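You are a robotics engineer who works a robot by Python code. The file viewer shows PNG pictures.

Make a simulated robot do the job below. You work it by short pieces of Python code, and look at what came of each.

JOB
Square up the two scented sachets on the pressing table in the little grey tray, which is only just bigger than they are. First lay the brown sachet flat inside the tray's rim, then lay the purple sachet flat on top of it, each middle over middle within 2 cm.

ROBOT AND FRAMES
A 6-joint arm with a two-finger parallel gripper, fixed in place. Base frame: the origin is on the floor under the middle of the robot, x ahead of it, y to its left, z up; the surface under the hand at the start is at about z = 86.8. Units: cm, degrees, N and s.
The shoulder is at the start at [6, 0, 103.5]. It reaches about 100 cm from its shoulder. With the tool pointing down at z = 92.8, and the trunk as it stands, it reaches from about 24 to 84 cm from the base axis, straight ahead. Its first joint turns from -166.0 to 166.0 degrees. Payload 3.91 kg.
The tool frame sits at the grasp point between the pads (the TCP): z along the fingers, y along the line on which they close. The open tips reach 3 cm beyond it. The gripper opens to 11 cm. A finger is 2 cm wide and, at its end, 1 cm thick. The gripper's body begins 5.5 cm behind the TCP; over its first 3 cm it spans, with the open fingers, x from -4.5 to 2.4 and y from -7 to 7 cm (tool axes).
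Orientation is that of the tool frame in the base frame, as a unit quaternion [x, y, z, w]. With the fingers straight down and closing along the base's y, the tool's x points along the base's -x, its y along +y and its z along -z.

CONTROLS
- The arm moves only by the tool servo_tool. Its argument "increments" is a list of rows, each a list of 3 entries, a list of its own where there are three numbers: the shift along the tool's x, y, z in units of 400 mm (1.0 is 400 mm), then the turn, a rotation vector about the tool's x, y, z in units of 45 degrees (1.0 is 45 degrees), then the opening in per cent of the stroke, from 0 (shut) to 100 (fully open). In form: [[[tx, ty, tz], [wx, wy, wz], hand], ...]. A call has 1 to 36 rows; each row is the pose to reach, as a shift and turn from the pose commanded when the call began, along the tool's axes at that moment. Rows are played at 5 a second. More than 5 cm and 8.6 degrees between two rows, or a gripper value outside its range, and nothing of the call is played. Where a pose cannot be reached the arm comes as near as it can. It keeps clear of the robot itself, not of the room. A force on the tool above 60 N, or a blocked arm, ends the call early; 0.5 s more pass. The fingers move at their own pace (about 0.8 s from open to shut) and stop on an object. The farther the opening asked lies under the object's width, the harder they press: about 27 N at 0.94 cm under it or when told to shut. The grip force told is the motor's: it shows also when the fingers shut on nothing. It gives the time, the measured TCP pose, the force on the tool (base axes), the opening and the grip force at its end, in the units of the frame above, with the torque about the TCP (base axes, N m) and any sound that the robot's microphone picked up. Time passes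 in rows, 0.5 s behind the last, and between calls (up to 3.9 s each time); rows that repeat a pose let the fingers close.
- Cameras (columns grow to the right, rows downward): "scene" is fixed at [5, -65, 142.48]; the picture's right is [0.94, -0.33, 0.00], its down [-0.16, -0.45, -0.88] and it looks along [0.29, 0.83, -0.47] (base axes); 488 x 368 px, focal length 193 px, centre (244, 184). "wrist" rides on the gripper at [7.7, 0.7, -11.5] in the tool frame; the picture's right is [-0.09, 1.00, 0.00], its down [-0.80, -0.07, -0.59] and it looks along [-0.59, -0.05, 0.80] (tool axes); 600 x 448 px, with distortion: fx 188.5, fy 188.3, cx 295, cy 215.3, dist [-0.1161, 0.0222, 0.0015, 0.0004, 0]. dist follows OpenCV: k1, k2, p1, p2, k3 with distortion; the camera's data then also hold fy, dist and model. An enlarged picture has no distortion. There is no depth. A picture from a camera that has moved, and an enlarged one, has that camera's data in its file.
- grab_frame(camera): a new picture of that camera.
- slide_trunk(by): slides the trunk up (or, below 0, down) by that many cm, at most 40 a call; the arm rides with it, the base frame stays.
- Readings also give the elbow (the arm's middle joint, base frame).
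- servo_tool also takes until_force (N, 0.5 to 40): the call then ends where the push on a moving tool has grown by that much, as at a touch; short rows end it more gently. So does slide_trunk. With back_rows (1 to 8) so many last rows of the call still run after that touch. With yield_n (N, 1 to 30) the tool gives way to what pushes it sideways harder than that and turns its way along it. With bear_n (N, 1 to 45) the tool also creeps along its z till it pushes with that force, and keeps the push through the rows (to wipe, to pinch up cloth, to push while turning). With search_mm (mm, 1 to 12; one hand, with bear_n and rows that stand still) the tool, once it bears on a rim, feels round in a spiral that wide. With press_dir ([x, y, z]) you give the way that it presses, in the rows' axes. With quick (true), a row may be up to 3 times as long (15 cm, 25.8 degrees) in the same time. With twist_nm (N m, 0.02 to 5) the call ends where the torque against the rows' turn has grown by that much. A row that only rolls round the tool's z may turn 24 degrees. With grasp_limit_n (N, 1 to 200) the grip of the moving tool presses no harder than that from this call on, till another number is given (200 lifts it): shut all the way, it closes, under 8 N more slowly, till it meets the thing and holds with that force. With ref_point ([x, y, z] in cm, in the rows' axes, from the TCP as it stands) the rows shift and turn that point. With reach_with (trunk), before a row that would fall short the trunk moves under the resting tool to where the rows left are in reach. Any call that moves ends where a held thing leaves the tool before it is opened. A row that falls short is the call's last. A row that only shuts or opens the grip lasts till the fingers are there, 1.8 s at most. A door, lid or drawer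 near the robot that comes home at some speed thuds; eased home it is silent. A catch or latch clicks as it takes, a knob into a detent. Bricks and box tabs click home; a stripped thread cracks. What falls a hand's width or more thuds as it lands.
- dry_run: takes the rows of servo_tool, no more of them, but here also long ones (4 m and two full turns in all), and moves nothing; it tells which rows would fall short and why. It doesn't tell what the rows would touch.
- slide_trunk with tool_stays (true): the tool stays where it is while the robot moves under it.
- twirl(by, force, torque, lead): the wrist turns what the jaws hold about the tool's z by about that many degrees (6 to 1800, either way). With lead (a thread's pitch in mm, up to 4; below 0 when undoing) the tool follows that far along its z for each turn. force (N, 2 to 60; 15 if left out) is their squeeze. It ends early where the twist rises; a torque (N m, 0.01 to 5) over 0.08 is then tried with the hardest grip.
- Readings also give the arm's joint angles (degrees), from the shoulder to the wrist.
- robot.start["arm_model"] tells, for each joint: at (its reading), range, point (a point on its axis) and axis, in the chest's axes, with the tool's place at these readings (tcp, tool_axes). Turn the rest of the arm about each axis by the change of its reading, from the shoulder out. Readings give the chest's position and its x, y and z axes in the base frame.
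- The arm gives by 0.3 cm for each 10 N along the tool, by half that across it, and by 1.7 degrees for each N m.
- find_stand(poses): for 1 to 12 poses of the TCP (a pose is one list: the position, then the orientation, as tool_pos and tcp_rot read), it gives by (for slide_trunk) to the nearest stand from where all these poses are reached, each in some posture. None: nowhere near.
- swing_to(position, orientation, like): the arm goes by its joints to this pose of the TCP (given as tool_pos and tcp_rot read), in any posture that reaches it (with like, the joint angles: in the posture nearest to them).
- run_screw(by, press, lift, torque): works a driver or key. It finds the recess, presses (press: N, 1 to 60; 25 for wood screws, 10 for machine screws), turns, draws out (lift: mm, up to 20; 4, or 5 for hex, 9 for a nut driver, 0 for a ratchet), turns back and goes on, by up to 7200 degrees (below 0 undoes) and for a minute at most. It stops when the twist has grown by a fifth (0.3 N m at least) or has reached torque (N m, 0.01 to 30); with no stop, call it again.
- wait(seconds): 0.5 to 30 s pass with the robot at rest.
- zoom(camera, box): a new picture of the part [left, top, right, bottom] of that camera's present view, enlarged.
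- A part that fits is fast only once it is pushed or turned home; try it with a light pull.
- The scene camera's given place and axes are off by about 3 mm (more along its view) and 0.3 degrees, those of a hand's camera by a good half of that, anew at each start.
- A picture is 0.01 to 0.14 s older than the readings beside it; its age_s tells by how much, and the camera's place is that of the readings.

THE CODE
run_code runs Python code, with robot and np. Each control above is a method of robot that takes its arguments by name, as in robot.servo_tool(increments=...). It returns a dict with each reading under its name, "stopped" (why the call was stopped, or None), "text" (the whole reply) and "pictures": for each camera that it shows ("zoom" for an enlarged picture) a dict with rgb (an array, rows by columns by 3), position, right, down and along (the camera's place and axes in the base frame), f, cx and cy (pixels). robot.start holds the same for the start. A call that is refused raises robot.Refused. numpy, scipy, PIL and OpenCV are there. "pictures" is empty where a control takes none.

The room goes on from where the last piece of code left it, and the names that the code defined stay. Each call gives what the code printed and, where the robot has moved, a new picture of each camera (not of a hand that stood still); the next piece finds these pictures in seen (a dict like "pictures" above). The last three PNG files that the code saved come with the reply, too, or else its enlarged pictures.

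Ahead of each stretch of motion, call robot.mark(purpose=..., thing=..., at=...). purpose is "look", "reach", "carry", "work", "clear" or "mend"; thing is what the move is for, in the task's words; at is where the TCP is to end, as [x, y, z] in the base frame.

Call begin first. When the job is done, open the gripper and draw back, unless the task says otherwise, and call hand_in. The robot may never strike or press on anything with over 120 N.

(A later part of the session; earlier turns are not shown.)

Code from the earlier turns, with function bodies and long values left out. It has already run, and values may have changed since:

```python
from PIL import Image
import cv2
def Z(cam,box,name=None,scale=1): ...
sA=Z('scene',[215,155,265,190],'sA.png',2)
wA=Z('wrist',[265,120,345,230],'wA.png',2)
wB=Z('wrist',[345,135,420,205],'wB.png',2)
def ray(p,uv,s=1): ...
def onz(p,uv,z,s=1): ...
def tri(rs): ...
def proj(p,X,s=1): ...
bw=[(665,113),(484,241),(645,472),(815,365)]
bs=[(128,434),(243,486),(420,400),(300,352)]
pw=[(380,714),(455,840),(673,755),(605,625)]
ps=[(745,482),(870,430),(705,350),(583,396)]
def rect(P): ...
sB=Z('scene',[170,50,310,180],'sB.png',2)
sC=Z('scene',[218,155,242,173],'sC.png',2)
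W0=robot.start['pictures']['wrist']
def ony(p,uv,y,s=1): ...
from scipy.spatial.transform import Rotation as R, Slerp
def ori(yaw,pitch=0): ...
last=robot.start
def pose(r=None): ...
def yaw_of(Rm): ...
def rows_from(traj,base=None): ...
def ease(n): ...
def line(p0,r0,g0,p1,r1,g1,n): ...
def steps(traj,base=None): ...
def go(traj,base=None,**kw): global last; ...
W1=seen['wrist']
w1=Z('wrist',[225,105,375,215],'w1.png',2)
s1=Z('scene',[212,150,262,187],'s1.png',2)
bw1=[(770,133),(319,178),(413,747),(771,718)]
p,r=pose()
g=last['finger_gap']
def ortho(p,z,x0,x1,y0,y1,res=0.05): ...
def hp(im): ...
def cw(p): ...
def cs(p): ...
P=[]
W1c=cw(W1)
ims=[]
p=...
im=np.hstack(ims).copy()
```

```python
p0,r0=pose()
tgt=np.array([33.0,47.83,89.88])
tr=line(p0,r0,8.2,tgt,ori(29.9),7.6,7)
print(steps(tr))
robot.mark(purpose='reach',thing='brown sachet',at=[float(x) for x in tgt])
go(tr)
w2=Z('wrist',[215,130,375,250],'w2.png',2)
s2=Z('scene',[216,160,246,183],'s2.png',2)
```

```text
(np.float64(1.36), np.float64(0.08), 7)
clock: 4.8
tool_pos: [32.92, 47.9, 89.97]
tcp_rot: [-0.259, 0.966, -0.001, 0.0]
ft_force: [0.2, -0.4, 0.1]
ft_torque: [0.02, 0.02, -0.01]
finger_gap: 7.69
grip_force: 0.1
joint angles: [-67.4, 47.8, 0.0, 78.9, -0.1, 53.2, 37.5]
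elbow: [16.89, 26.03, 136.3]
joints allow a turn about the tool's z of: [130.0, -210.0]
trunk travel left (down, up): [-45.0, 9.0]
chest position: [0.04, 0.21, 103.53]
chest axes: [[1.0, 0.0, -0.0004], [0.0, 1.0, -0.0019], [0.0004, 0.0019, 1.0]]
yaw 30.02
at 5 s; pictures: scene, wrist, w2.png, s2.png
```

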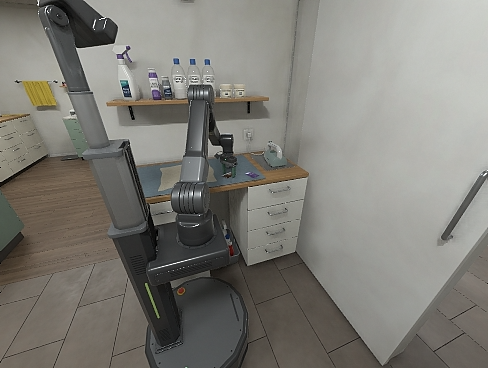

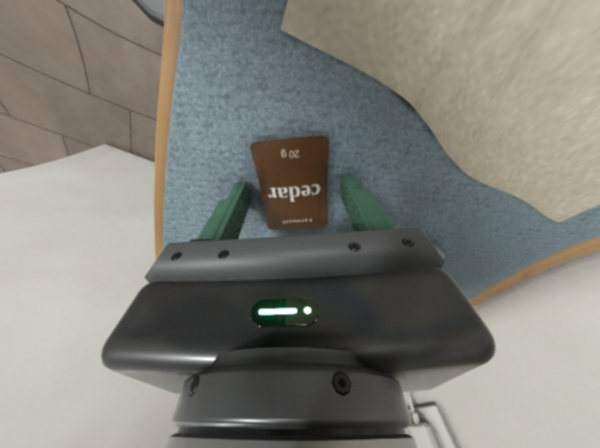

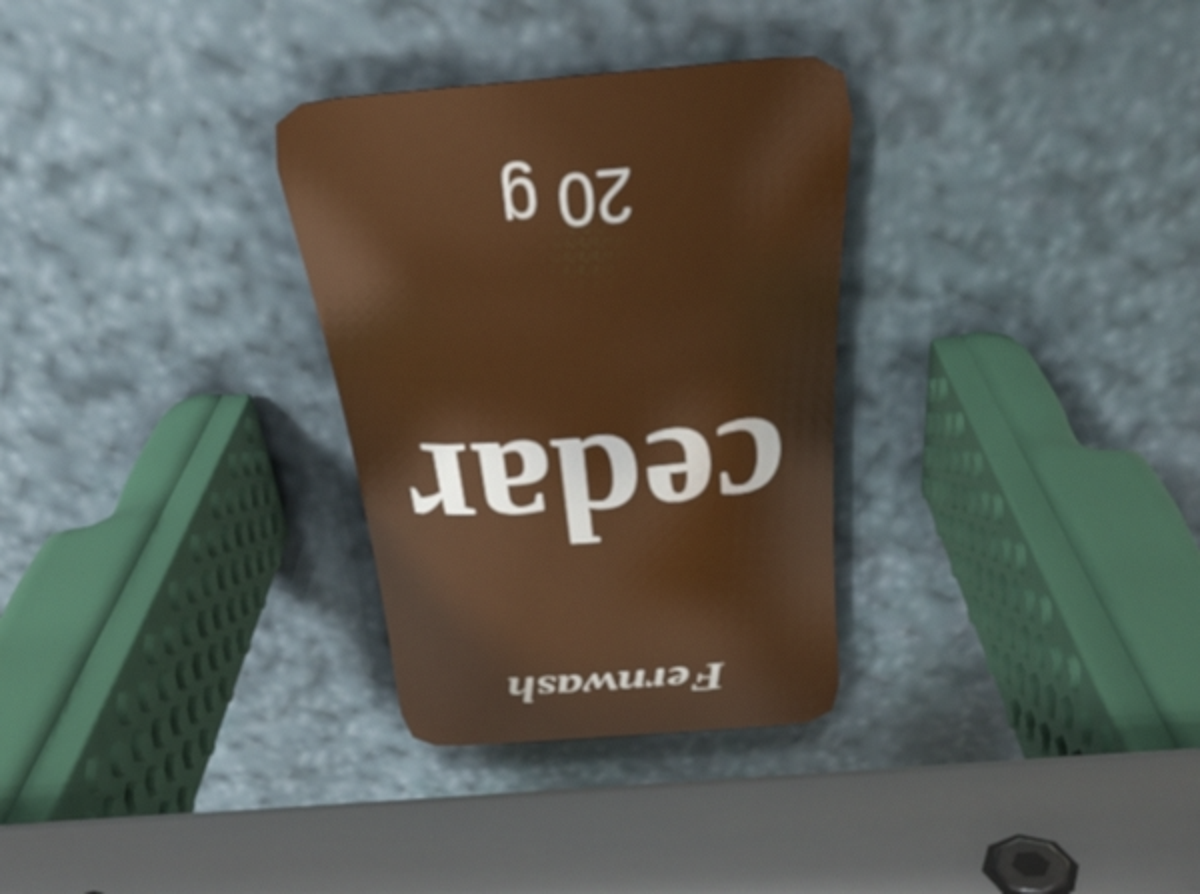

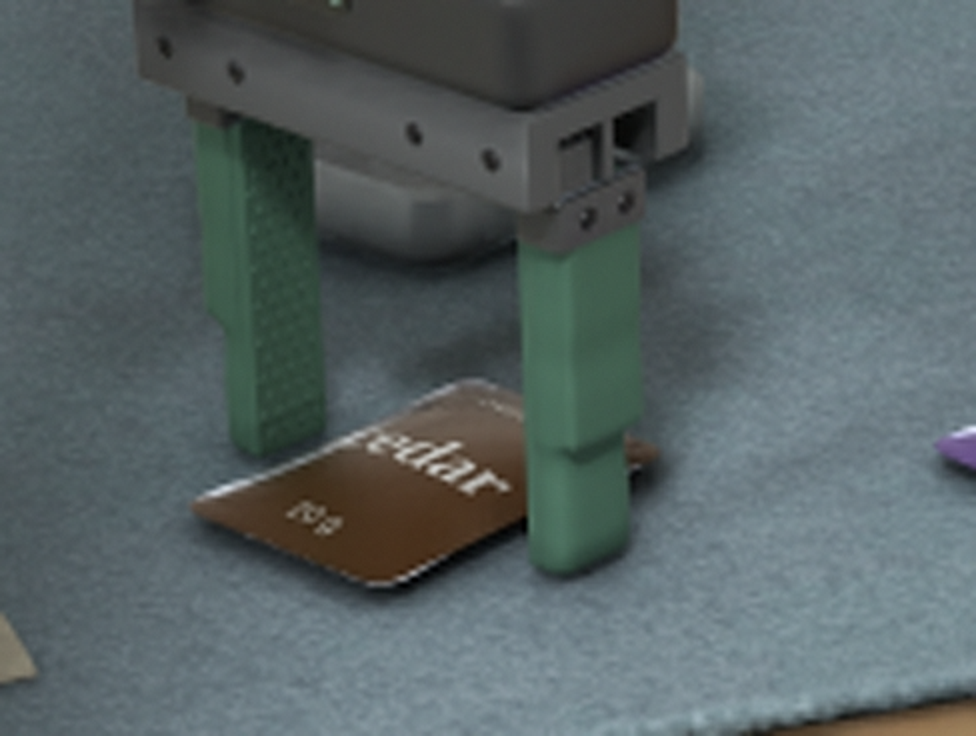

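```python
bw2=[(852,55),(270,105),(408,747),(836,718)]
P=[]
for a,b,c in zip(bw1,bw2,bs):
    X,r=tri([ray(cw(w1),a,2),ray(cw(w2),b,2)]);X2,r2=tri([ray(cs(sA),c,2),ray(cw(w2),b,2)]);print(X,r,X2,r2);P.append(X2)
rect(P)
print('text',tri([ray(cw(w1),(562,547),2),ray(cw(w2),(585,543),2)]))
p,r=pose(); g=last['finger_gap']+0.2
for sx in (1,-1):
    for sy in (1,-1):
        X=p+r.apply([sx*1.0,sy*g/2,3.0]); print(sx,sy,X,proj(cw(w2),X,2),proj(cs(s2),X,2))
for z in (86.2,86.5,86.8,87.1):
    out=[]
    for (x0,y0) in ((26.5,50),(31,39.5),(25,43.5)):
        a=hp(ortho(cw(w1),z,x0-1,x0+3.5,y0-1,y0+3.5,0.025)); b=hp(ortho(cw(w2),z,x0,x0+2.5,y0,y0+2.5,0.025))
        m=cv2.matchTemplate(a,b,cv2.TM_CCOEFF_NORMED); _,mx,_,l=cv2.minMaxLoc(m)
        out.append((round(mx,2),round((l[0]-40)*.025,2),round(-(l[1]-40)*.025,2)))
    print(z,out)
```

```text
[27.75 48.1  87.8 ] [0.02, 0.02] [27.9  48.26 87.19] [0.08, 0.08]
[30.73 43.15 87.16] [0.0, 0.0] [30.68 43.16 87.21] [0.03, 0.03]
[37.97 47.32 87.51] [0.0, 0.0] [38.02 47.34 87.36] [0.06, 0.06]
[35.05 52.34 87.52] [0.0, 0.0] [35.14 52.42 87.36] [0.02, 0.02]
 centre [32.93 47.79 87.28] len [5.8, 8.44, 5.85, 8.35] ang [-61.4, 29.6, 119.5, -150.0]
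text (array([33.61, 47.98, 88.12]), [0.02, 0.02])
1 1 [30.08 50.81 86.96] [937.29 340.27] [256.72 453.5 ]
1 -1 [34.03 43.98 86.98] [260.09 396.36] [526.78 561.6 ]
-1 1 [31.81 51.81 86.96] [927.76 491.67] [325.31 423.02]
-1 -1 [35.76 44.98 86.98] [297.95 540.1 ] [594.98 528.89]
86.2 [(0.58, -0.03, -0.12), (0.28, -0.08, 0.0), (1.0, -1.0, 1.0)]
86.5 [(0.54, 0.0, -0.1), (0.28, -0.05, -0.03), (1.0, -1.0, 1.0)]
86.8 [(0.46, 0.03, -0.05), (0.23, 0.0, -0.03), (1.0, -1.0, 1.0)]
87.1 [(0.45, 0.03, 0.0), (0.19, 0.05, -0.05), (1.0, -1.0, 1.0)]
at 5 s; pictures: none, as the robot has not moved
```

```python
robot.mark(purpose='reach',thing='brown sachet',at=[32.92,47.9,89.97])
last=robot.servo_tool(increments=[[[0,0,0],[0,0,0],0]],grasp_limit_n=8)
print(last['text'])
w3=Z('wrist',[215,130,375,250],'w3.png',2)
s3=Z('scene',[216,160,246,183],'s3.png',2)
```

```text
clock: 6.9
tool_pos: [32.92, 47.93, 89.95]
tcp_rot: [-0.259, 0.966, -0.001, 0.0]
ft_force: [-0.5, 0.0, 0.5]
mean force: [0.02, 0.06, 0.32]
ft_torque: [-0.02, 0.0, 0.0]
finger_gap: 5.56
grip_force: 4.7
joint angles: [-67.4, 47.9, 0.0, 78.8, -0.1, 53.2, 37.5]
elbow: [17.35, 26.43, 136.07]
joints allow a turn about the tool's z of: [130.0, -210.0]
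trunk travel left (down, up): [-45.0, 9.0]
chest position: [0.03, 0.2, 103.53]
chest axes: [[1.0, 0.0, -0.0003], [0.0, 1.0, -0.0018], [0.0003, 0.0018, 1.0]]
at 7 s; pictures: scene, wrist, w3.png, s3.png
```

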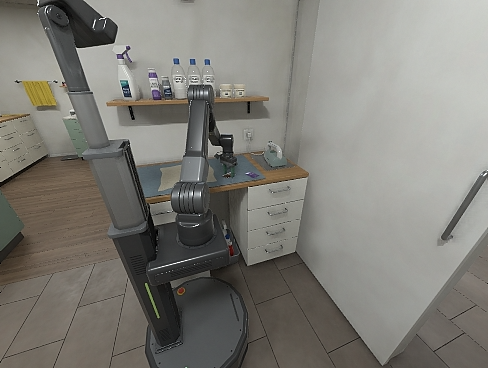

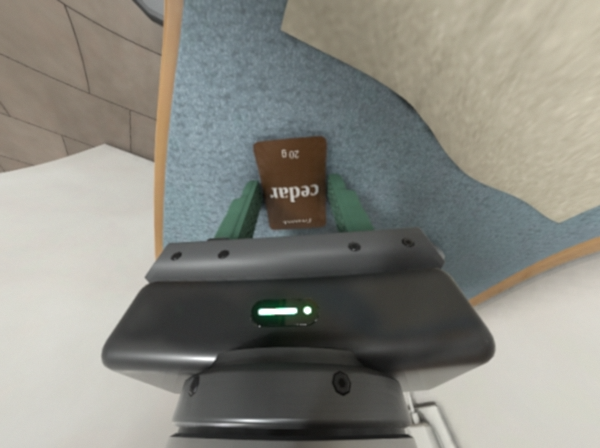

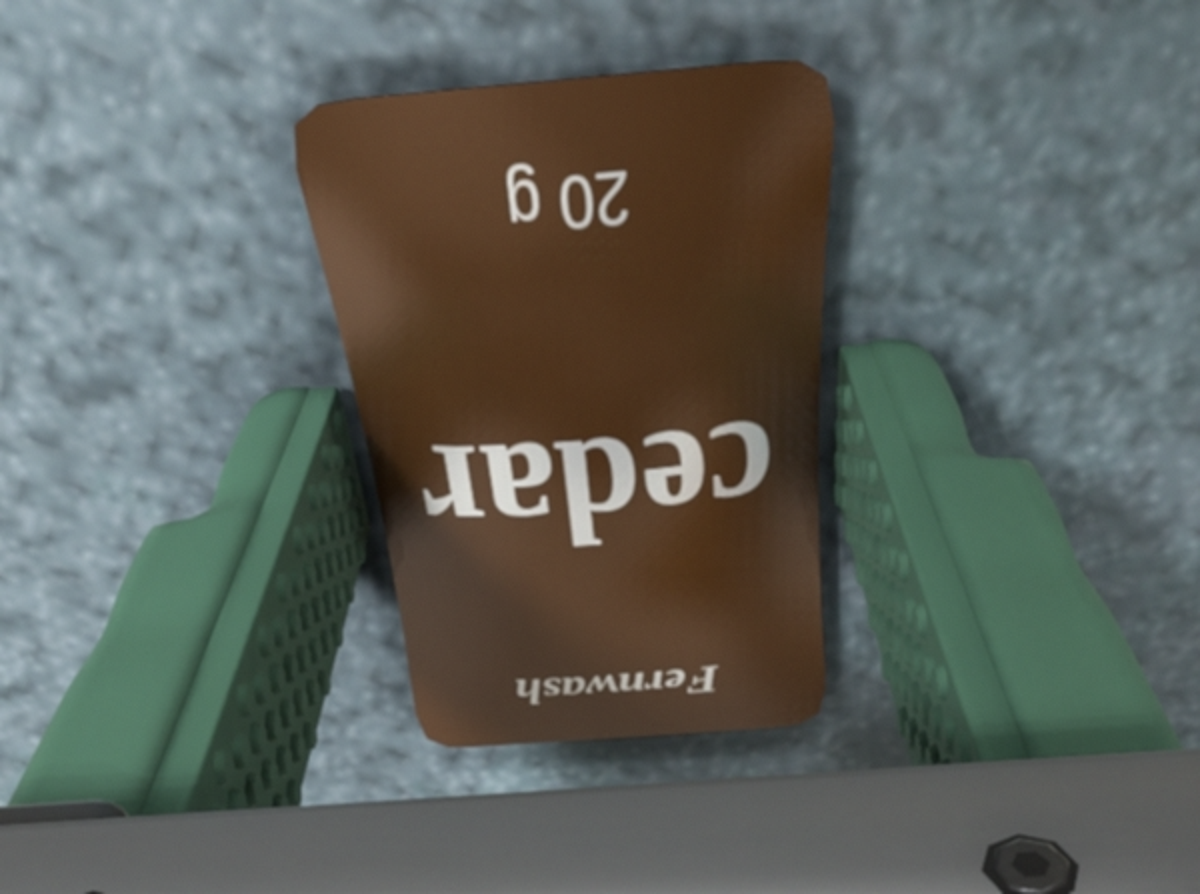

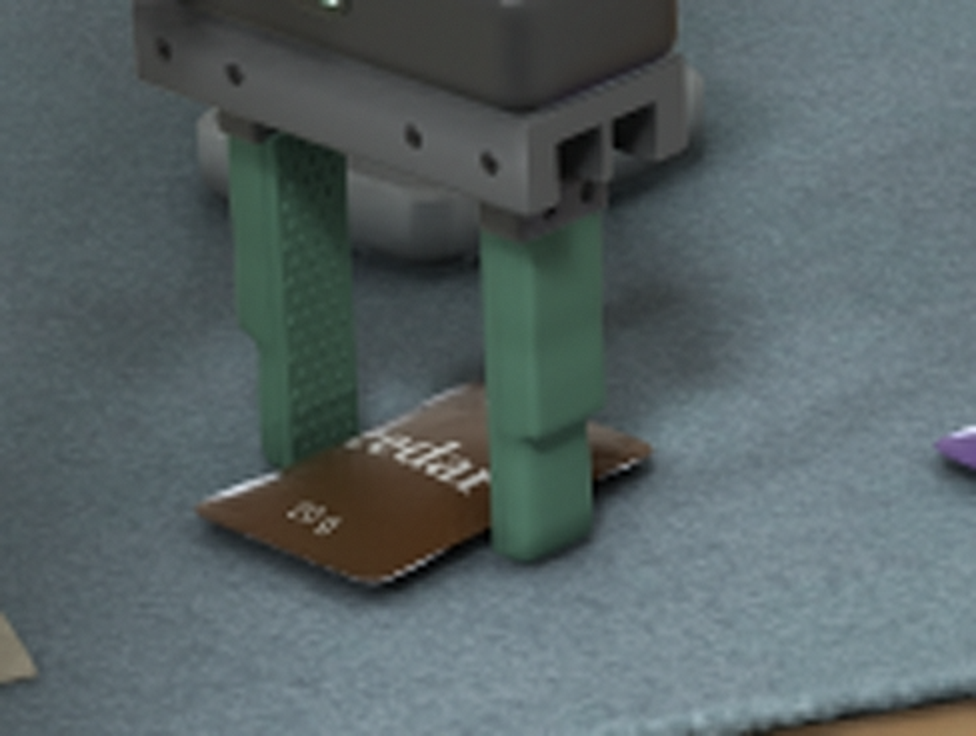

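```python
def rrect(c,yaw,L,Wd,z,rad=0.6,n=8):
    pts=[]
    for i,(sx,sy) in enumerate(((1,1),(-1,1),(-1,-1),(1,-1))):
        for a in np.linspace(0,np.pi/2,n)+i*np.pi/2:
            pts.append([sx*(L/2-rad)+rad*np.cos(a),sy*(Wd/2-rad)+rad*np.sin(a)])
    pts=np.array(pts); t=np.radians(yaw); M=np.array([[np.cos(t),-np.sin(t)],[np.sin(t),np.cos(t)]])
    return np.c_[pts@M.T+np.array(c[:2]),np.full(len(pts),z)]
def draw(p,curves,name,s=2):
    im=np.array(Image.fromarray(p['rgb']).resize((p['rgb'].shape[1]*s,p['rgb'].shape[0]*s),Image.BICUBIC))
    for C,col in curves:
        uv=np.array([proj(p,X,s) for X in C])
        cv2.polylines(im,[np.round(uv*16).astype(np.int32)],True,col,1,cv2.LINE_AA,4)
    Image.fromarray(im).save(name)
# inner rim edge points
from scipy.optimize import least_squares
wpts={'near':[(400,408),(500,345),(620,268)],'left':[(730,285),(780,400),(835,520)],'far':[(800,621),(730,664)]}
spts={'near':[(280,378),(340,401),(410,423)],'right':[(520,413),(600,372),(690,331)],'far':[(560,263),(620,283),(690,305)],'left':[(290,332),(370,298),(460,262)]}
def res(v):
    cx,cy,yaw,L,Wd,z=v; t=np.radians(yaw); a=np.array([np.cos(t),np.sin(t)]); b=np.array([-a[1],a[0]]); out=[]
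    for p,pts,w in ((cw(wB),wpts,1),(cs(sC),spts,0.6)):
        for k,l in pts.items():
            for uv in l:
                d=onz(p,uv,z,2)[:2]-[cx,cy]
                out.append(w*{'near':d@a+L/2,'far':d@a-L/2,'left':d@b-Wd/2,'right':d@b+Wd/2}[k])
    return out
f=least_squares(res,[38.3,64.6,33,9.6,6.8,88.5]); print(f.x,np.array(f.fun))
T=f.x
draw(cw(wB),[(rrect(T[:2],T[2],T[3],T[4],T[5]),(255,0,0))],'a.png')
draw(cs(sC),[(rrect(T[:2],T[2],T[3],T[4],T[5]),(255,0,0))],'b.png')
```

```text
[38.2  64.99 32.78  9.17  7.14 88.48] [ 0.06  0.07  0.05 -0.04 -0.07 -0.05 -0.04  0.05 -0.05 -0.14 -0.12 -0.07
  0.04  0.03  0.04 -0.02 -0.05  0.11  0.11  0.04]
at 7 s; pictures: a.png, b.png
```

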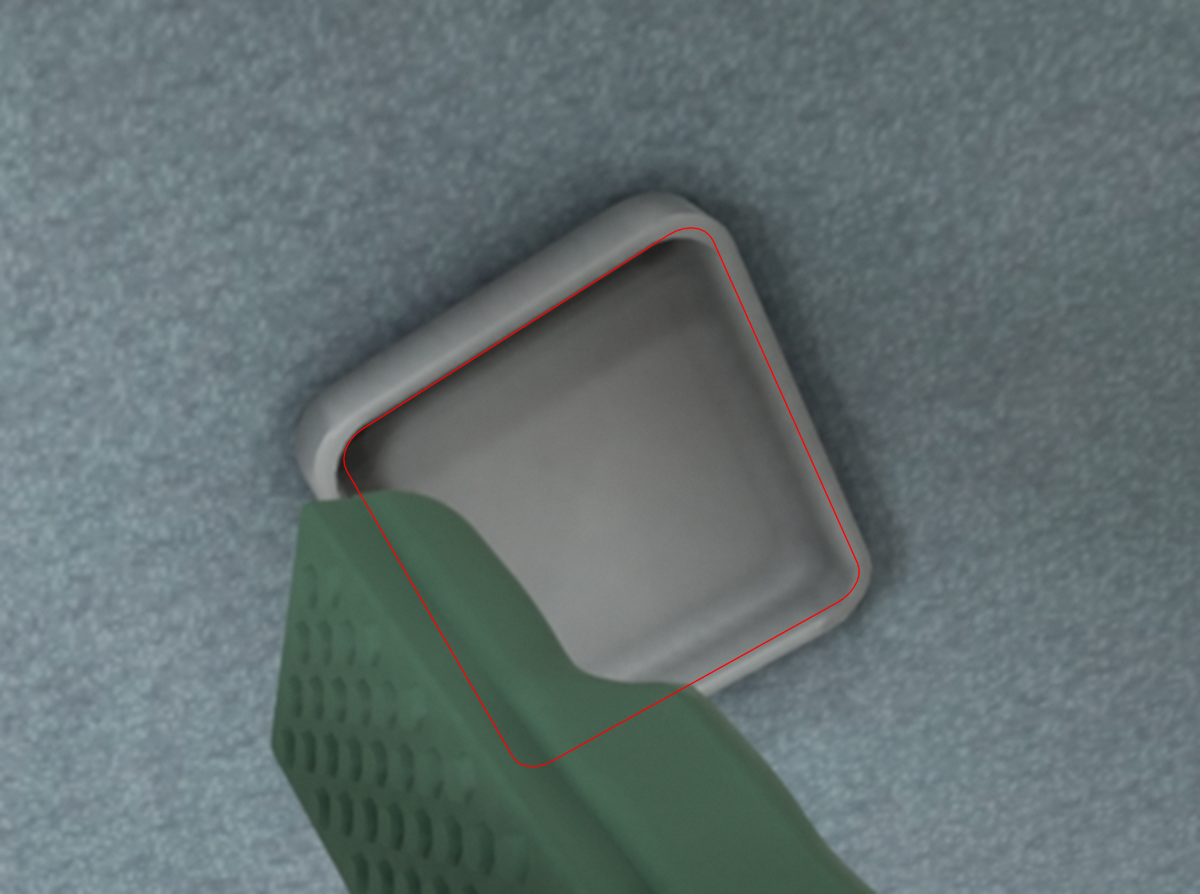

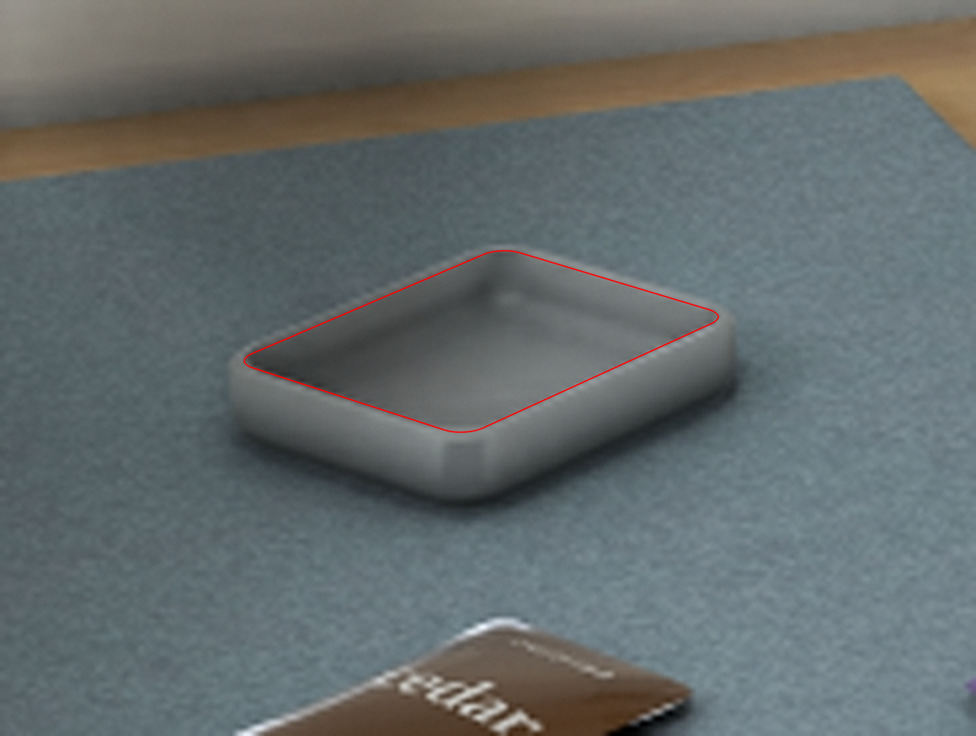

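```python
def bez(P,r0,r1,g0,g1,n,rot=(0.1,0.9),gr=(0,1)):
    P=np.array(P,float); m=len(P)-1
    from math import comb
    u=np.linspace(0,1,400); C=sum(comb(m,i)*((1-u)**(m-i)*u**i)[:,None]*P[i] for i in range(m+1))
    s=np.r_[0,np.cumsum(np.linalg.norm(np.diff(C,axis=0),axis=1))]; s/=s[-1]
    sl=Slerp([0,1],R.concatenate([r0,r1])); out=[]
    for k,e in enumerate(ease(n)):
        t=(k+1)/n
        p=np.array([np.interp(e,s,C[:,j]) for j in range(3)])
        a=np.clip((t-rot[0])/(rot[1]-rot[0]),0,1); a=0.5*a+0.5*a*a*(3-2*a)
        b=np.clip((t-gr[0])/(gr[1]-gr[0]),0,1)
        out.append((p,sl(a),g0+(g1-g0)*b))
    return out
p0,r0=pose()
tgt=np.array([38.2,65.0,93.6])
tr=bez([p0,p0+[0,0,9],tgt+[0,0,4.5],tgt],r0,ori(33),0,0,13,rot=(0.2,0.9))
print(steps(tr)); print(np.array([t[0] for t in tr]))
robot.mark(purpose='carry',thing='brown sachet',at=[38.2,65.0,91.7])
go(tr,grasp_limit_n=6)
w4=Z('wrist',[215,120,375,250],'w4.png',2)
s4=Z('scene',[216,150,246,173],'s4.png',2)
```

```text
(np.float64(2.68), np.float64(0.41), 13)
[[32.92 47.94 90.31]
 [32.96 48.07 91.32]
 [33.13 48.62 92.79]
 [33.52 49.87 94.37]
 [34.12 51.8  95.65]
 [34.85 54.16 96.47]
 [35.63 56.69 96.85]
 [36.4  59.18 96.84]
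 [37.1  61.44 96.46]
 [37.67 63.29 95.78]
 [38.05 64.51 94.85]
 [38.19 64.96 93.95]
 [38.2  65.   93.6 ]]
clock: 9.8
tool_pos: [38.31, 65.03, 93.65]
tcp_rot: [-0.282, 0.959, 0.002, 0.002]
ft_force: [-0.1, -0.8, -0.5]
ft_torque: [-0.02, 0.02, -0.02]
finger_gap: 5.4
grip_force: 4.3
joint angles: [-68.7, 66.2, 0.0, 33.8, -0.1, 79.7, 35.9]
elbow: [19.57, 34.93, 125.51]
joints allow a turn about the tool's z of: [130.0, -200.0]
trunk travel left (down, up): [-45.0, 9.0]
chest position: [0.02, 0.24, 103.53]
chest axes: [[1.0, 0.0, -0.0006], [0.0, 1.0, -0.0025], [0.0006, 0.0025, 1.0]]
yaw 32.77
at 10 s; pictures: scene, wrist, w4.png, s4.png
```

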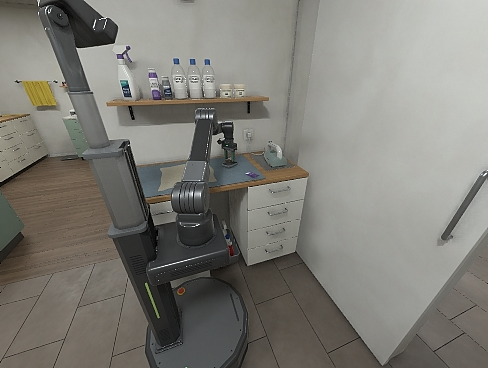

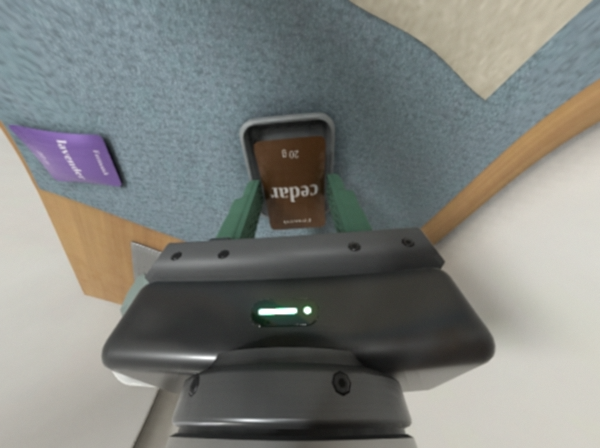

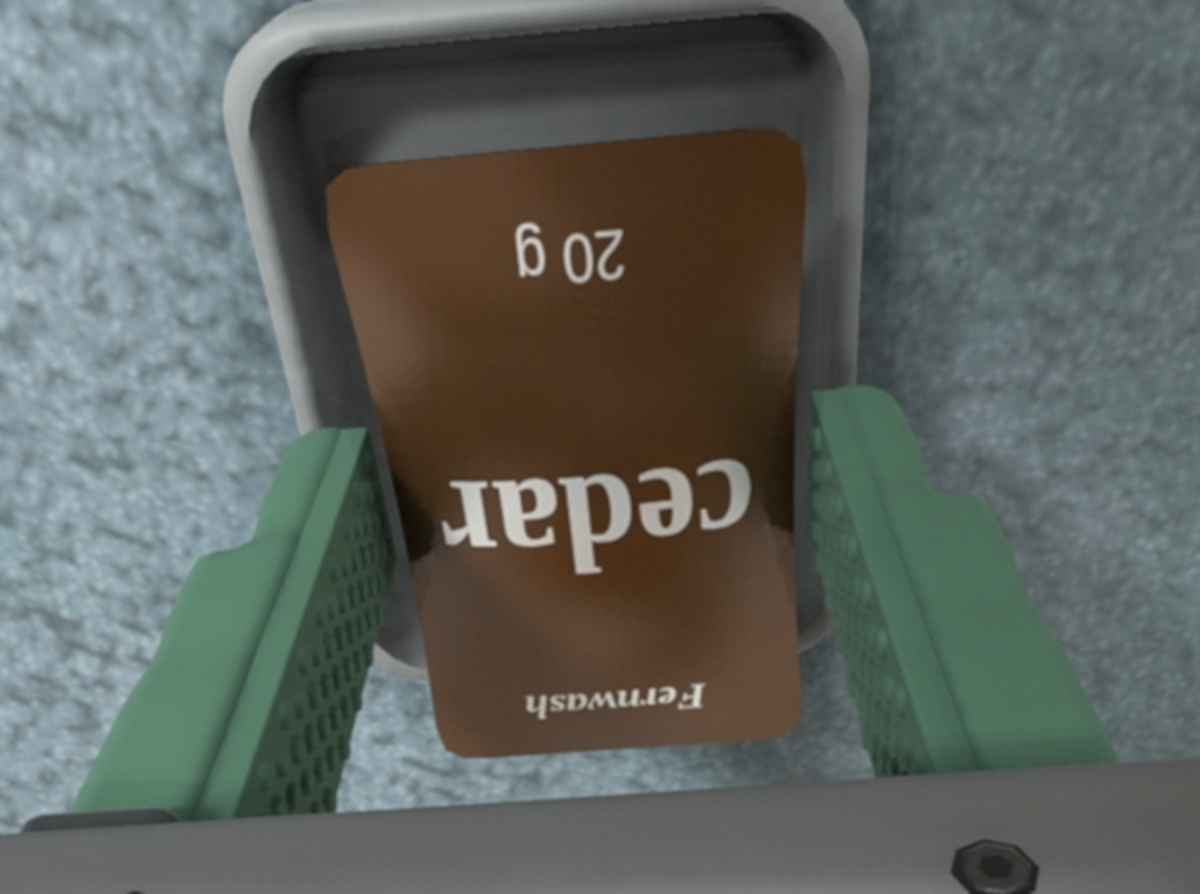

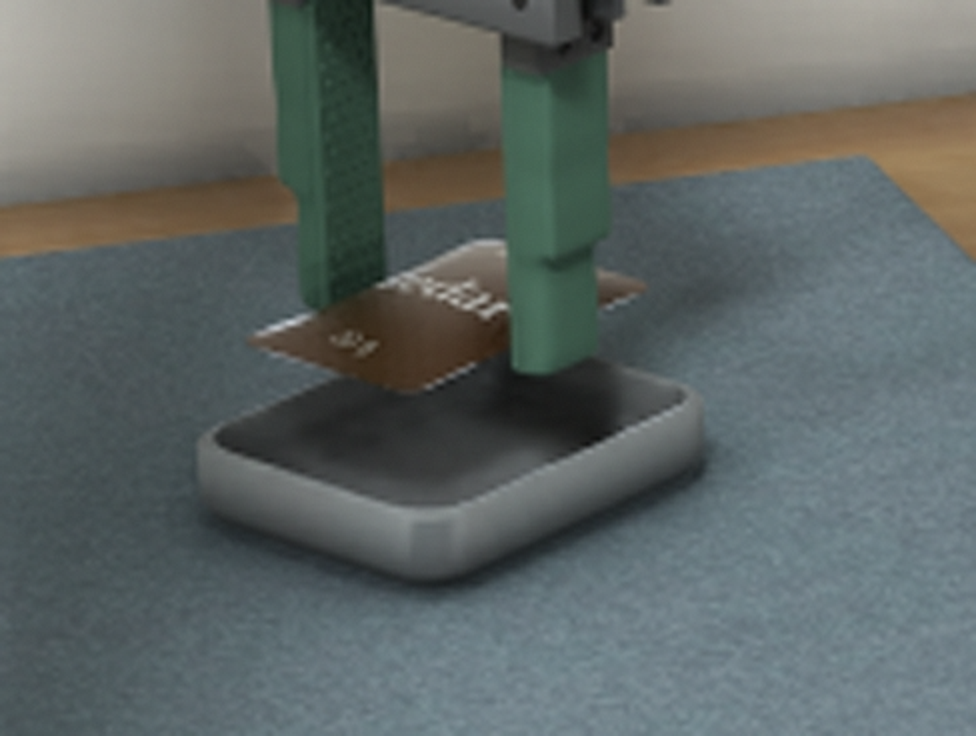

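```python
w5=Z('wrist',[228,103,348,223],'w5.png',2)
p,r=pose()
# sachet in tool frame
c4=[(806,126),(320,170),(444,760),(800,736)]
P=[onz(cw(w4),a,p[2]-2.68,2) for a in c4]; rect(P); print('tool frame',r.inv().apply(np.mean(P,0)-p), 'tip centre',p+r.apply([0,0,2.7]))
draw(cw(w5),[(rrect(T[:2],T[2],T[3],T[4],T[5]),(255,0,0))],'a.png')
g=last['finger_gap']+0.25
for sx in (1,-1):
    for sy in (1,-1):
        X=p+r.apply([sx*1.0,sy*g/2,3.0]); print(sx,sy,X,proj(cw(w4),X,2),proj(cs(s4),X,2))
```

```text
centre [38.4  64.92 90.97] len [5.32, 8.64, 5.38, 8.63] ang [-57.4, 32.4, 122.7, -147.2]
tool frame [-0.   -0.15  2.68] tip centre [38.32 65.04 90.95]
1 1 [35.95 66.88 90.65] [824.17 395.4 ] [331.59 313.15]
1 -1 [39.01 62.13 90.64] [380.79 431.45] [514.77 369.42]
-1 1 [37.63 67.96 90.66] [821.42 532.74] [390.17 288.34]
-1 -1 [40.69 63.21 90.65] [408.93 563.83] [572.83 343.54]
at 10 s; pictures: w5.png, a.png
```

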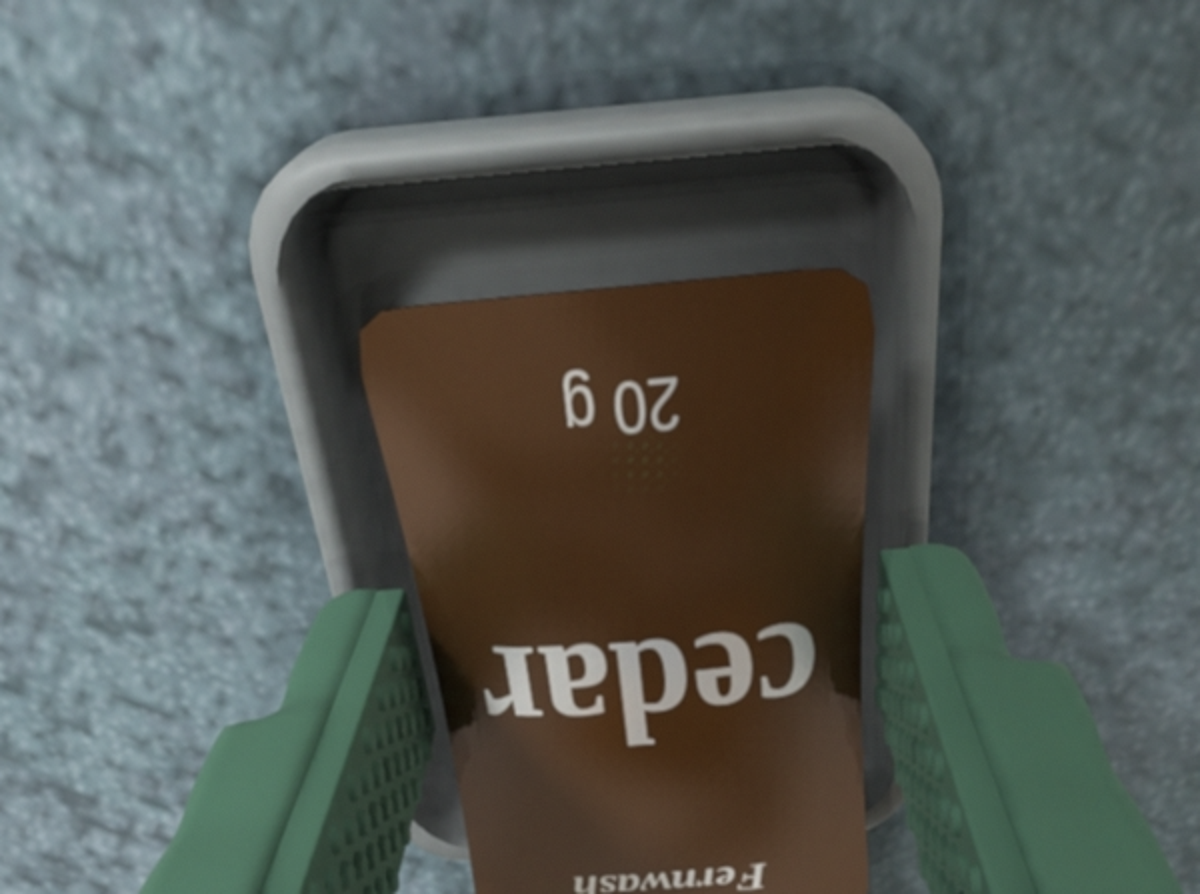

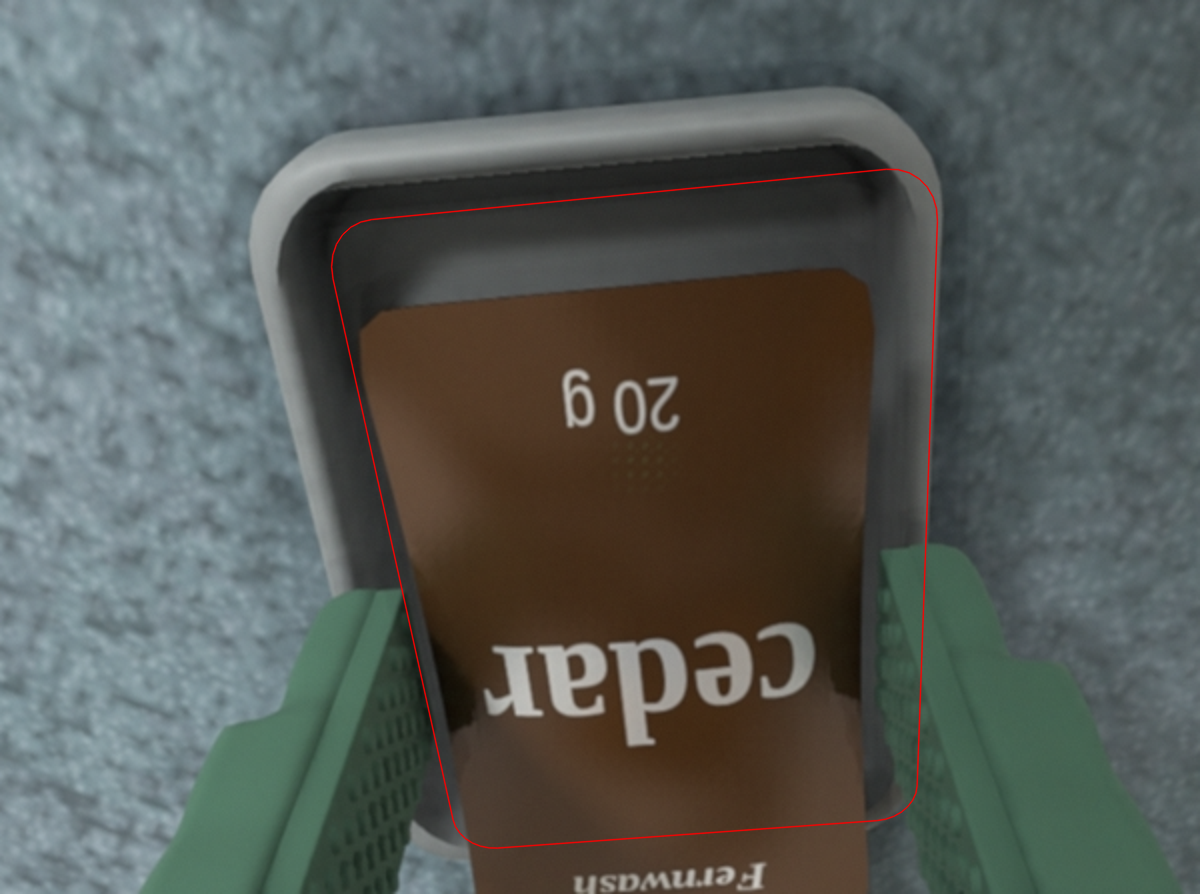

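```python
w6=Z('wrist',[250,185,350,235],None)
im=np.clip((w5['rgb'].astype(float)-20)*1.8,0,255).astype('u1')
a=ortho(cw(dict(w5,rgb=im)),88.5,31,45,58,72,0.016)
cv2.polylines(a,[np.round(np.c_[(rrect(T[:2],T[2],T[3],T[4],T[5])[:,0]-31)/0.016,(72-rrect(T[:2],T[2],T[3],T[4],T[5])[:,1])/0.016]).astype(np.int32)],True,(255,0,0),1)
Image.fromarray(a).save('a.png')
t=np.radians(33); A_=np.array([np.cos(t),np.sin(t)]); B_=np.array([-A_[1],A_[0]])
def ab(X): d=np.array(X)[:2]-[38.2,65.0]; return np.array([d@A_,d@B_])
for z in (88.3,88.5,88.7):
    print('z',z)
    for k,l in {'near in':[(400,184),(600,166),(800,147)],'R in':[(279,280),(312,430),(348,580)],'L in':[(915,230),(912,380),(908,530)],'R out':[(251,250),(290,420),(330,585)],'L out':[(941,220),(935,380),(928,540)],'far out':[(465,860),(870,829)],'far in':[(460,845),(870,810)]}.items():
        print(k,[ab(onz(cw(w5),uv,z,2)) for uv in l])
print('sachet',[ab(x) for x in P],ab(np.mean(P,0)))
for z in (88.3,88.5,88.7):
    print('scene',z,{k:np.mean([ab(onz(cs(sC),uv,z,2)) for uv in l],0) for k,l in spts.items()})
```

```text
z 88.3
near in [array([-4.91, -2.59]), array([-4.88, -0.27]), array([-4.87,  2.03])]
R in [array([-4.01, -4.26]), array([-2.18, -4.31]), array([-0.07, -4.33])]
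L in [array([-3.86,  3.35]), array([-2.1 ,  3.36]), array([-0.09,  3.35])]
R out [array([-4.37, -4.5 ]), array([-2.33, -4.56]), array([-0.02, -4.6 ])]
L out [array([-3.94,  3.65]), array([-2.08,  3.65]), array([0.08, 3.62])]
far out [array([ 4.9 , -3.59]), array([4.88, 2.86])]
far in [array([ 4.59, -3.62]), array([4.52, 2.86])]
z 88.5
near in [array([-4.94, -2.55]), array([-4.92, -0.26]), array([-4.9 ,  2.01])]
R in [array([-4.05, -4.2 ]), array([-2.24, -4.25]), array([-0.16, -4.27])]
L in [array([-3.91,  3.32]), array([-2.17,  3.32]), array([-0.18,  3.32])]
R out [array([-4.41, -4.44]), array([-2.4, -4.5]), array([-0.11, -4.54])]
L out [array([-3.99,  3.62]), array([-2.14,  3.61]), array([-0.01,  3.59])]
far out [array([ 4.75, -3.54]), array([4.73, 2.84])]
far in [array([ 4.45, -3.57]), array([4.37, 2.84])]
z 88.7
near in [array([-4.98, -2.51]), array([-4.95, -0.24]), array([-4.93,  1.99])]
R in [array([-4.1 , -4.14]), array([-2.31, -4.19]), array([-0.25, -4.22])]
L in [array([-3.95,  3.29]), array([-2.24,  3.29]), array([-0.27,  3.29])]
R out [array([-4.45, -4.38]), array([-2.46, -4.44]), array([-0.2 , -4.47])]
L out [array([-4.03,  3.58]), array([-2.21,  3.57]), array([-0.11,  3.55])]
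far out [array([ 4.6 , -3.49]), array([4.59, 2.81])]
far in [array([ 4.3 , -3.52]), array([4.23, 2.81])]
sachet [array([-4.17,  2.51]), array([-4.21, -2.81]), array([ 4.42, -2.9 ]), array([4.45, 2.48])] [ 0.12 -0.18]
scene 88.3 {'near': array([-4.46,  0.26]), 'right': array([ 0.48, -3.3 ]), 'far': array([ 4.9 , -0.07]), 'left': array([0.65, 4.01])}
scene 88.5 {'near': array([-4.8 , -0.08]), 'right': array([ 0.12, -3.62]), 'far': array([ 4.52, -0.4 ]), 'left': array([0.28, 3.66])}
scene 88.7 {'near': array([-5.15, -0.41]), 'right': array([-0.25, -3.94]), 'far': array([ 4.14, -0.74]), 'left': array([-0.09,  3.31])}
at 10 s; pictures: a.png
```

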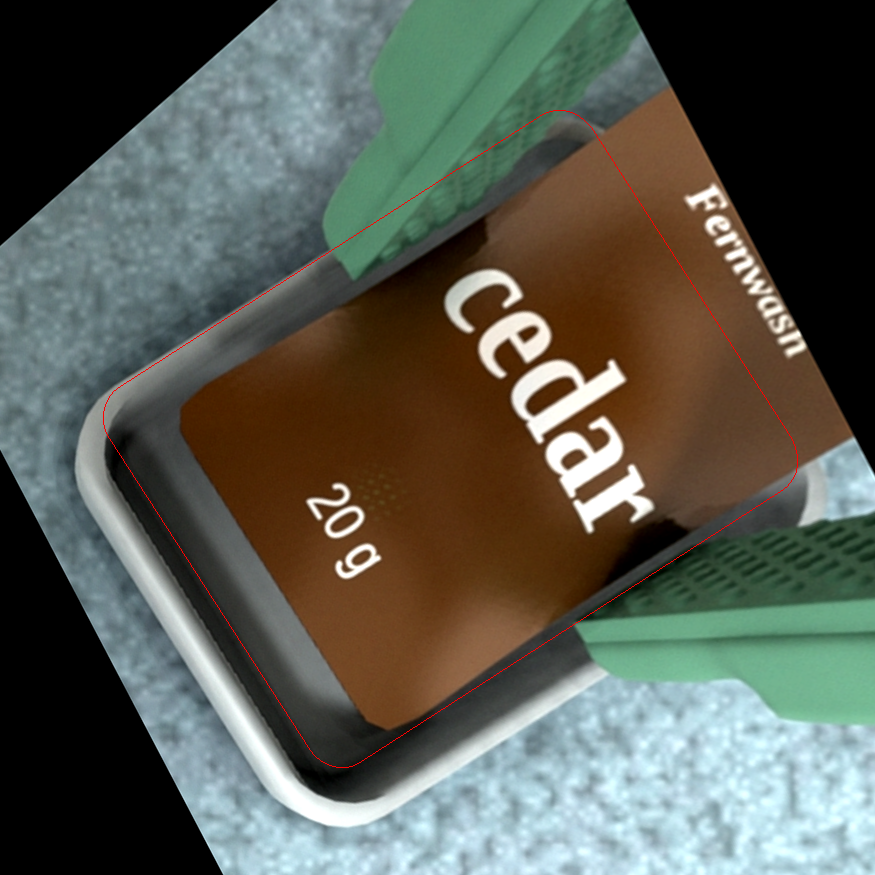

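```python
p0,r0=pose()
d=-0.40*A_-0.28*B_
tgt=np.array([p0[0]+d[0],p0[1]+d[1],91.78]); print(tgt)
tr=line(p0,r0,0,tgt,ori(32.7),0,5)
robot.mark(purpose='carry',thing='brown sachet',at=[float(x) for x in tgt])
go(tr)
w6=Z('wrist',[220,115,365,240],'w6.png',2)
s6=Z('scene',[216,150,246,173],'s6.png',2)
```

```text
[38.13 64.58 91.78]
clock: 11.1
tool_pos: [38.18, 64.47, 91.78]
tcp_rot: [-0.283, 0.959, -0.003, 0.0]
ft_force: [0.7, -0.4, 0.6]
ft_torque: [0.06, 0.01, -0.04]
finger_gap: 5.4
grip_force: 4.7
joint angles: [-68.8, 66.7, 0.0, 35.8, -0.1, 77.6, 36.0]
elbow: [19.59, 34.85, 125.06]
joints allow a turn about the tool's z of: [130.0, -200.0]
trunk travel left (down, up): [-45.0, 9.0]
chest position: [0.02, 0.23, 103.53]
chest axes: [[1.0, 0.0, -0.0005], [0.0, 1.0, -0.0024], [0.0005, 0.0024, 1.0]]
yaw 32.88
at 11 s; pictures: scene, wrist, w6.png, s6.png
```

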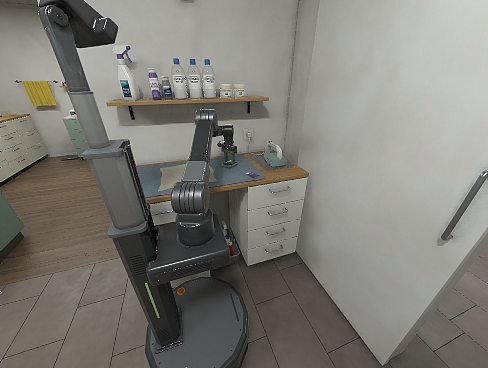

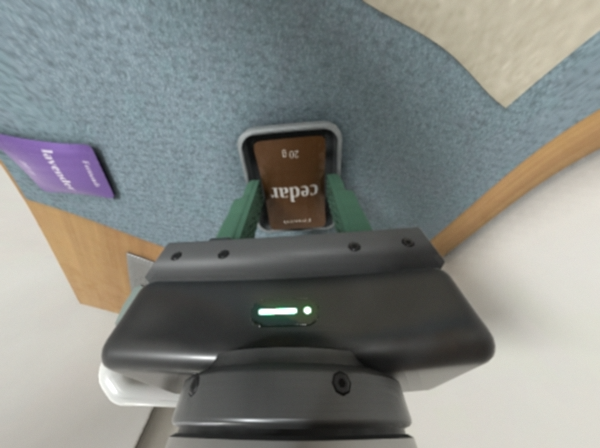

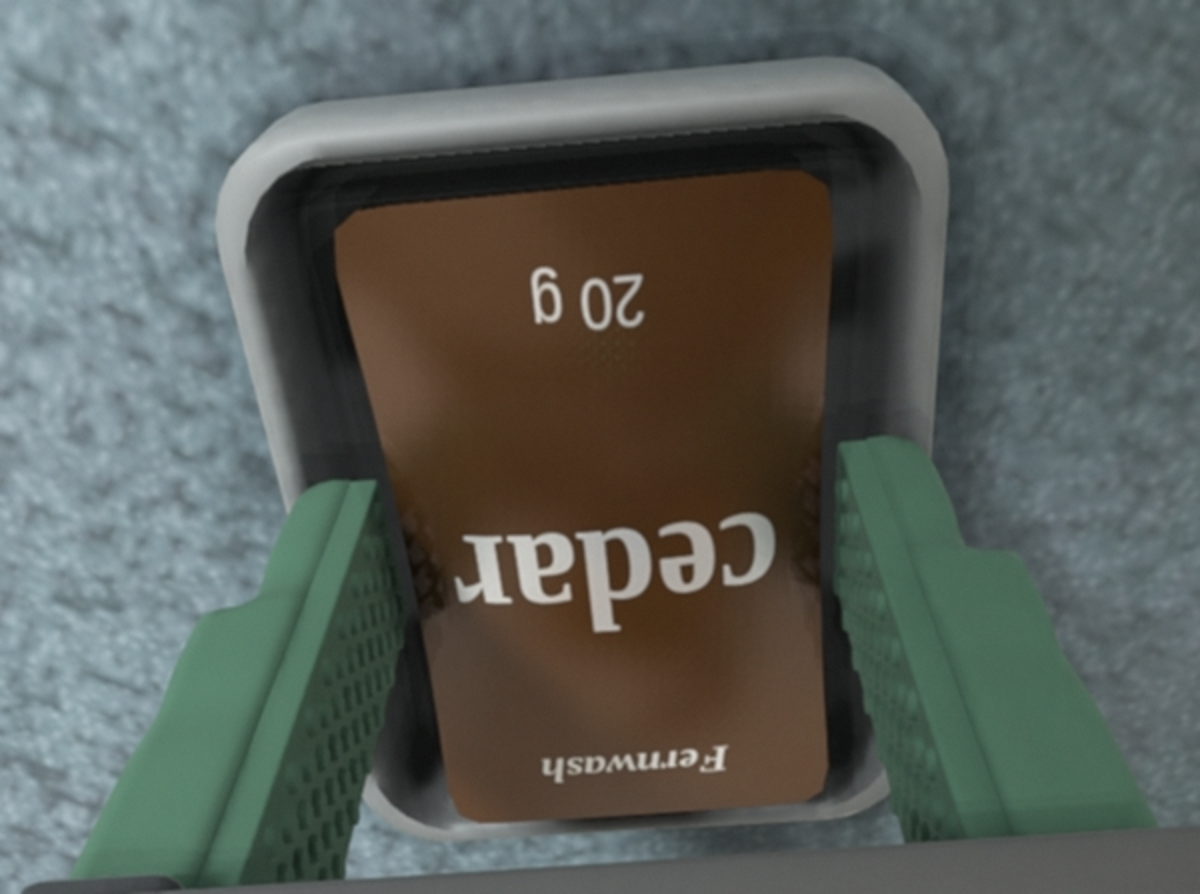

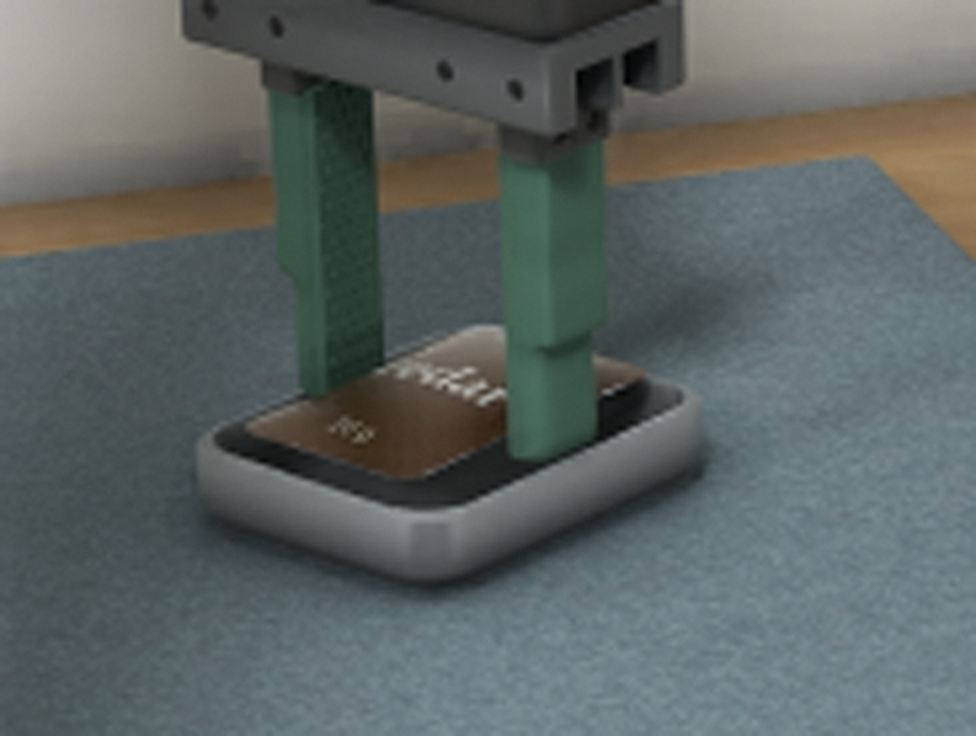

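```python
p,r=pose()
c6=[(834,167),(328,212),(456,824),(828,798)]
P=[onz(cw(w6),a,p[2]-2.68,2) for a in c6]; print('sachet',[ab(x) for x in P],ab(np.mean(P,0)))
for z in (88.3,88.5,88.7):
    print('z',z)
    for k,l in {'near in':[(400,160),(600,141),(800,124)],'R in':[(246,255),(275,380),(302,490)],'L in':[(920,210),(917,320),(914,420)],'R out':[(217,230),(250,380),(285,505)],'L out':[(948,190),(941,320),(933,450)],'far out':[(460,841),(820,820)]}.items():
        print(k,np.mean([ab(onz(cw(w6),uv,z,2)) for uv in l],0))
g=last['finger_gap']+0.25
for sx in (1,-1):
    for sy in (1,-1):
        X=p+r.apply([sx*1.0,sy*g/2,3.0]); X2=p+r.apply([sx*1.0,sy*(g/2+0.85),3.0]); print(sx,sy,ab(X),proj(cw(w6),X,2),proj(cs(s6),X,2),proj(cs(s6),X2,2))
for z in (88.3,88.5,88.7):
    print(z,ab(onz(cs(s6),(570,461),z,2)))
```

```text
sachet [array([-4.63,  2.53]), array([-4.67, -2.8 ]), array([ 3.9 , -2.88]), array([3.88, 2.5 ])] [-0.38 -0.16]
z 88.3
near in [-4.93  0.1 ]
R in [-2.62 -4.07]
L in [-2.65  3.61]
R out [-2.67 -4.34]
L out [-2.56  3.89]
far out [ 4.96 -0.3 ]
z 88.5
near in [-4.97  0.1 ]
R in [-2.69 -4.  ]
L in [-2.72  3.57]
R out [-2.74 -4.27]
L out [-2.64  3.84]
far out [ 4.78 -0.28]
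z 88.7
near in [-5.01  0.11]
R in [-2.77 -3.94]
L in [-2.79  3.53]
R out [-2.81 -4.21]
L out [-2.71  3.8 ]
far out [ 4.61 -0.27]
1 1 [-1.3   2.38] [815.96 452.02] [336.   399.18] [309.14 390.98]
1 -1 [-1.32 -3.27] [356.04 490.62] [519.06 455.09] [547.29 463.71]
-1 1 [0.7  2.37] [815.85 594.22] [394.3  374.12] [367.51 366.07]
-1 -1 [ 0.68 -3.28] [387.96 627.67] [576.82 428.93] [604.97 437.38]
88.3 [ 0.03 -3.62]
88.5 [-0.34 -3.95]
88.7 [-0.7  -4.27]
at 11 s; pictures: none, as the robot has not moved
```

```python
robot.mark(purpose='clear',thing='brown sachet',at=[float(x) for x in p])
last=robot.servo_tool(increments=[[[0,0,0],[0,0,0],g/11*100] for g in (5.8,6.3,6.8,7.2)])
print(last['text'])
w7=Z('wrist',[220,115,365,240],'w7.png',2)
s7=Z('scene',[216,150,246,173],'s7.png',2)
```

```text
clock: 12.6
tool_pos: [38.0, 64.58, 91.94]
tcp_rot: [-0.282, 0.959, -0.002, 0.003]
ft_force: [0.5, -0.2, 3.6]
mean force: [-0.14, -0.45, 2.35]
ft_torque: [0.09, 0.1, 0.01]
finger_gap: 7.21
grip_force: 0.1
joint angles: [-68.9, 66.7, 0.0, 35.8, -0.3, 77.4, 36.2]
elbow: [19.42, 35.0, 125.16]
joints allow a turn about the tool's z of: [130.0, -200.0]
trunk travel left (down, up): [-45.0, 9.0]
chest position: [0.0, 0.21, 103.53]
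chest axes: [[1.0, 0.0, -0.0004], [0.0, 1.0, -0.0022], [0.0004, 0.0022, 1.0]]
at 13 s; pictures: scene, wrist, w7.png, s7.png
```

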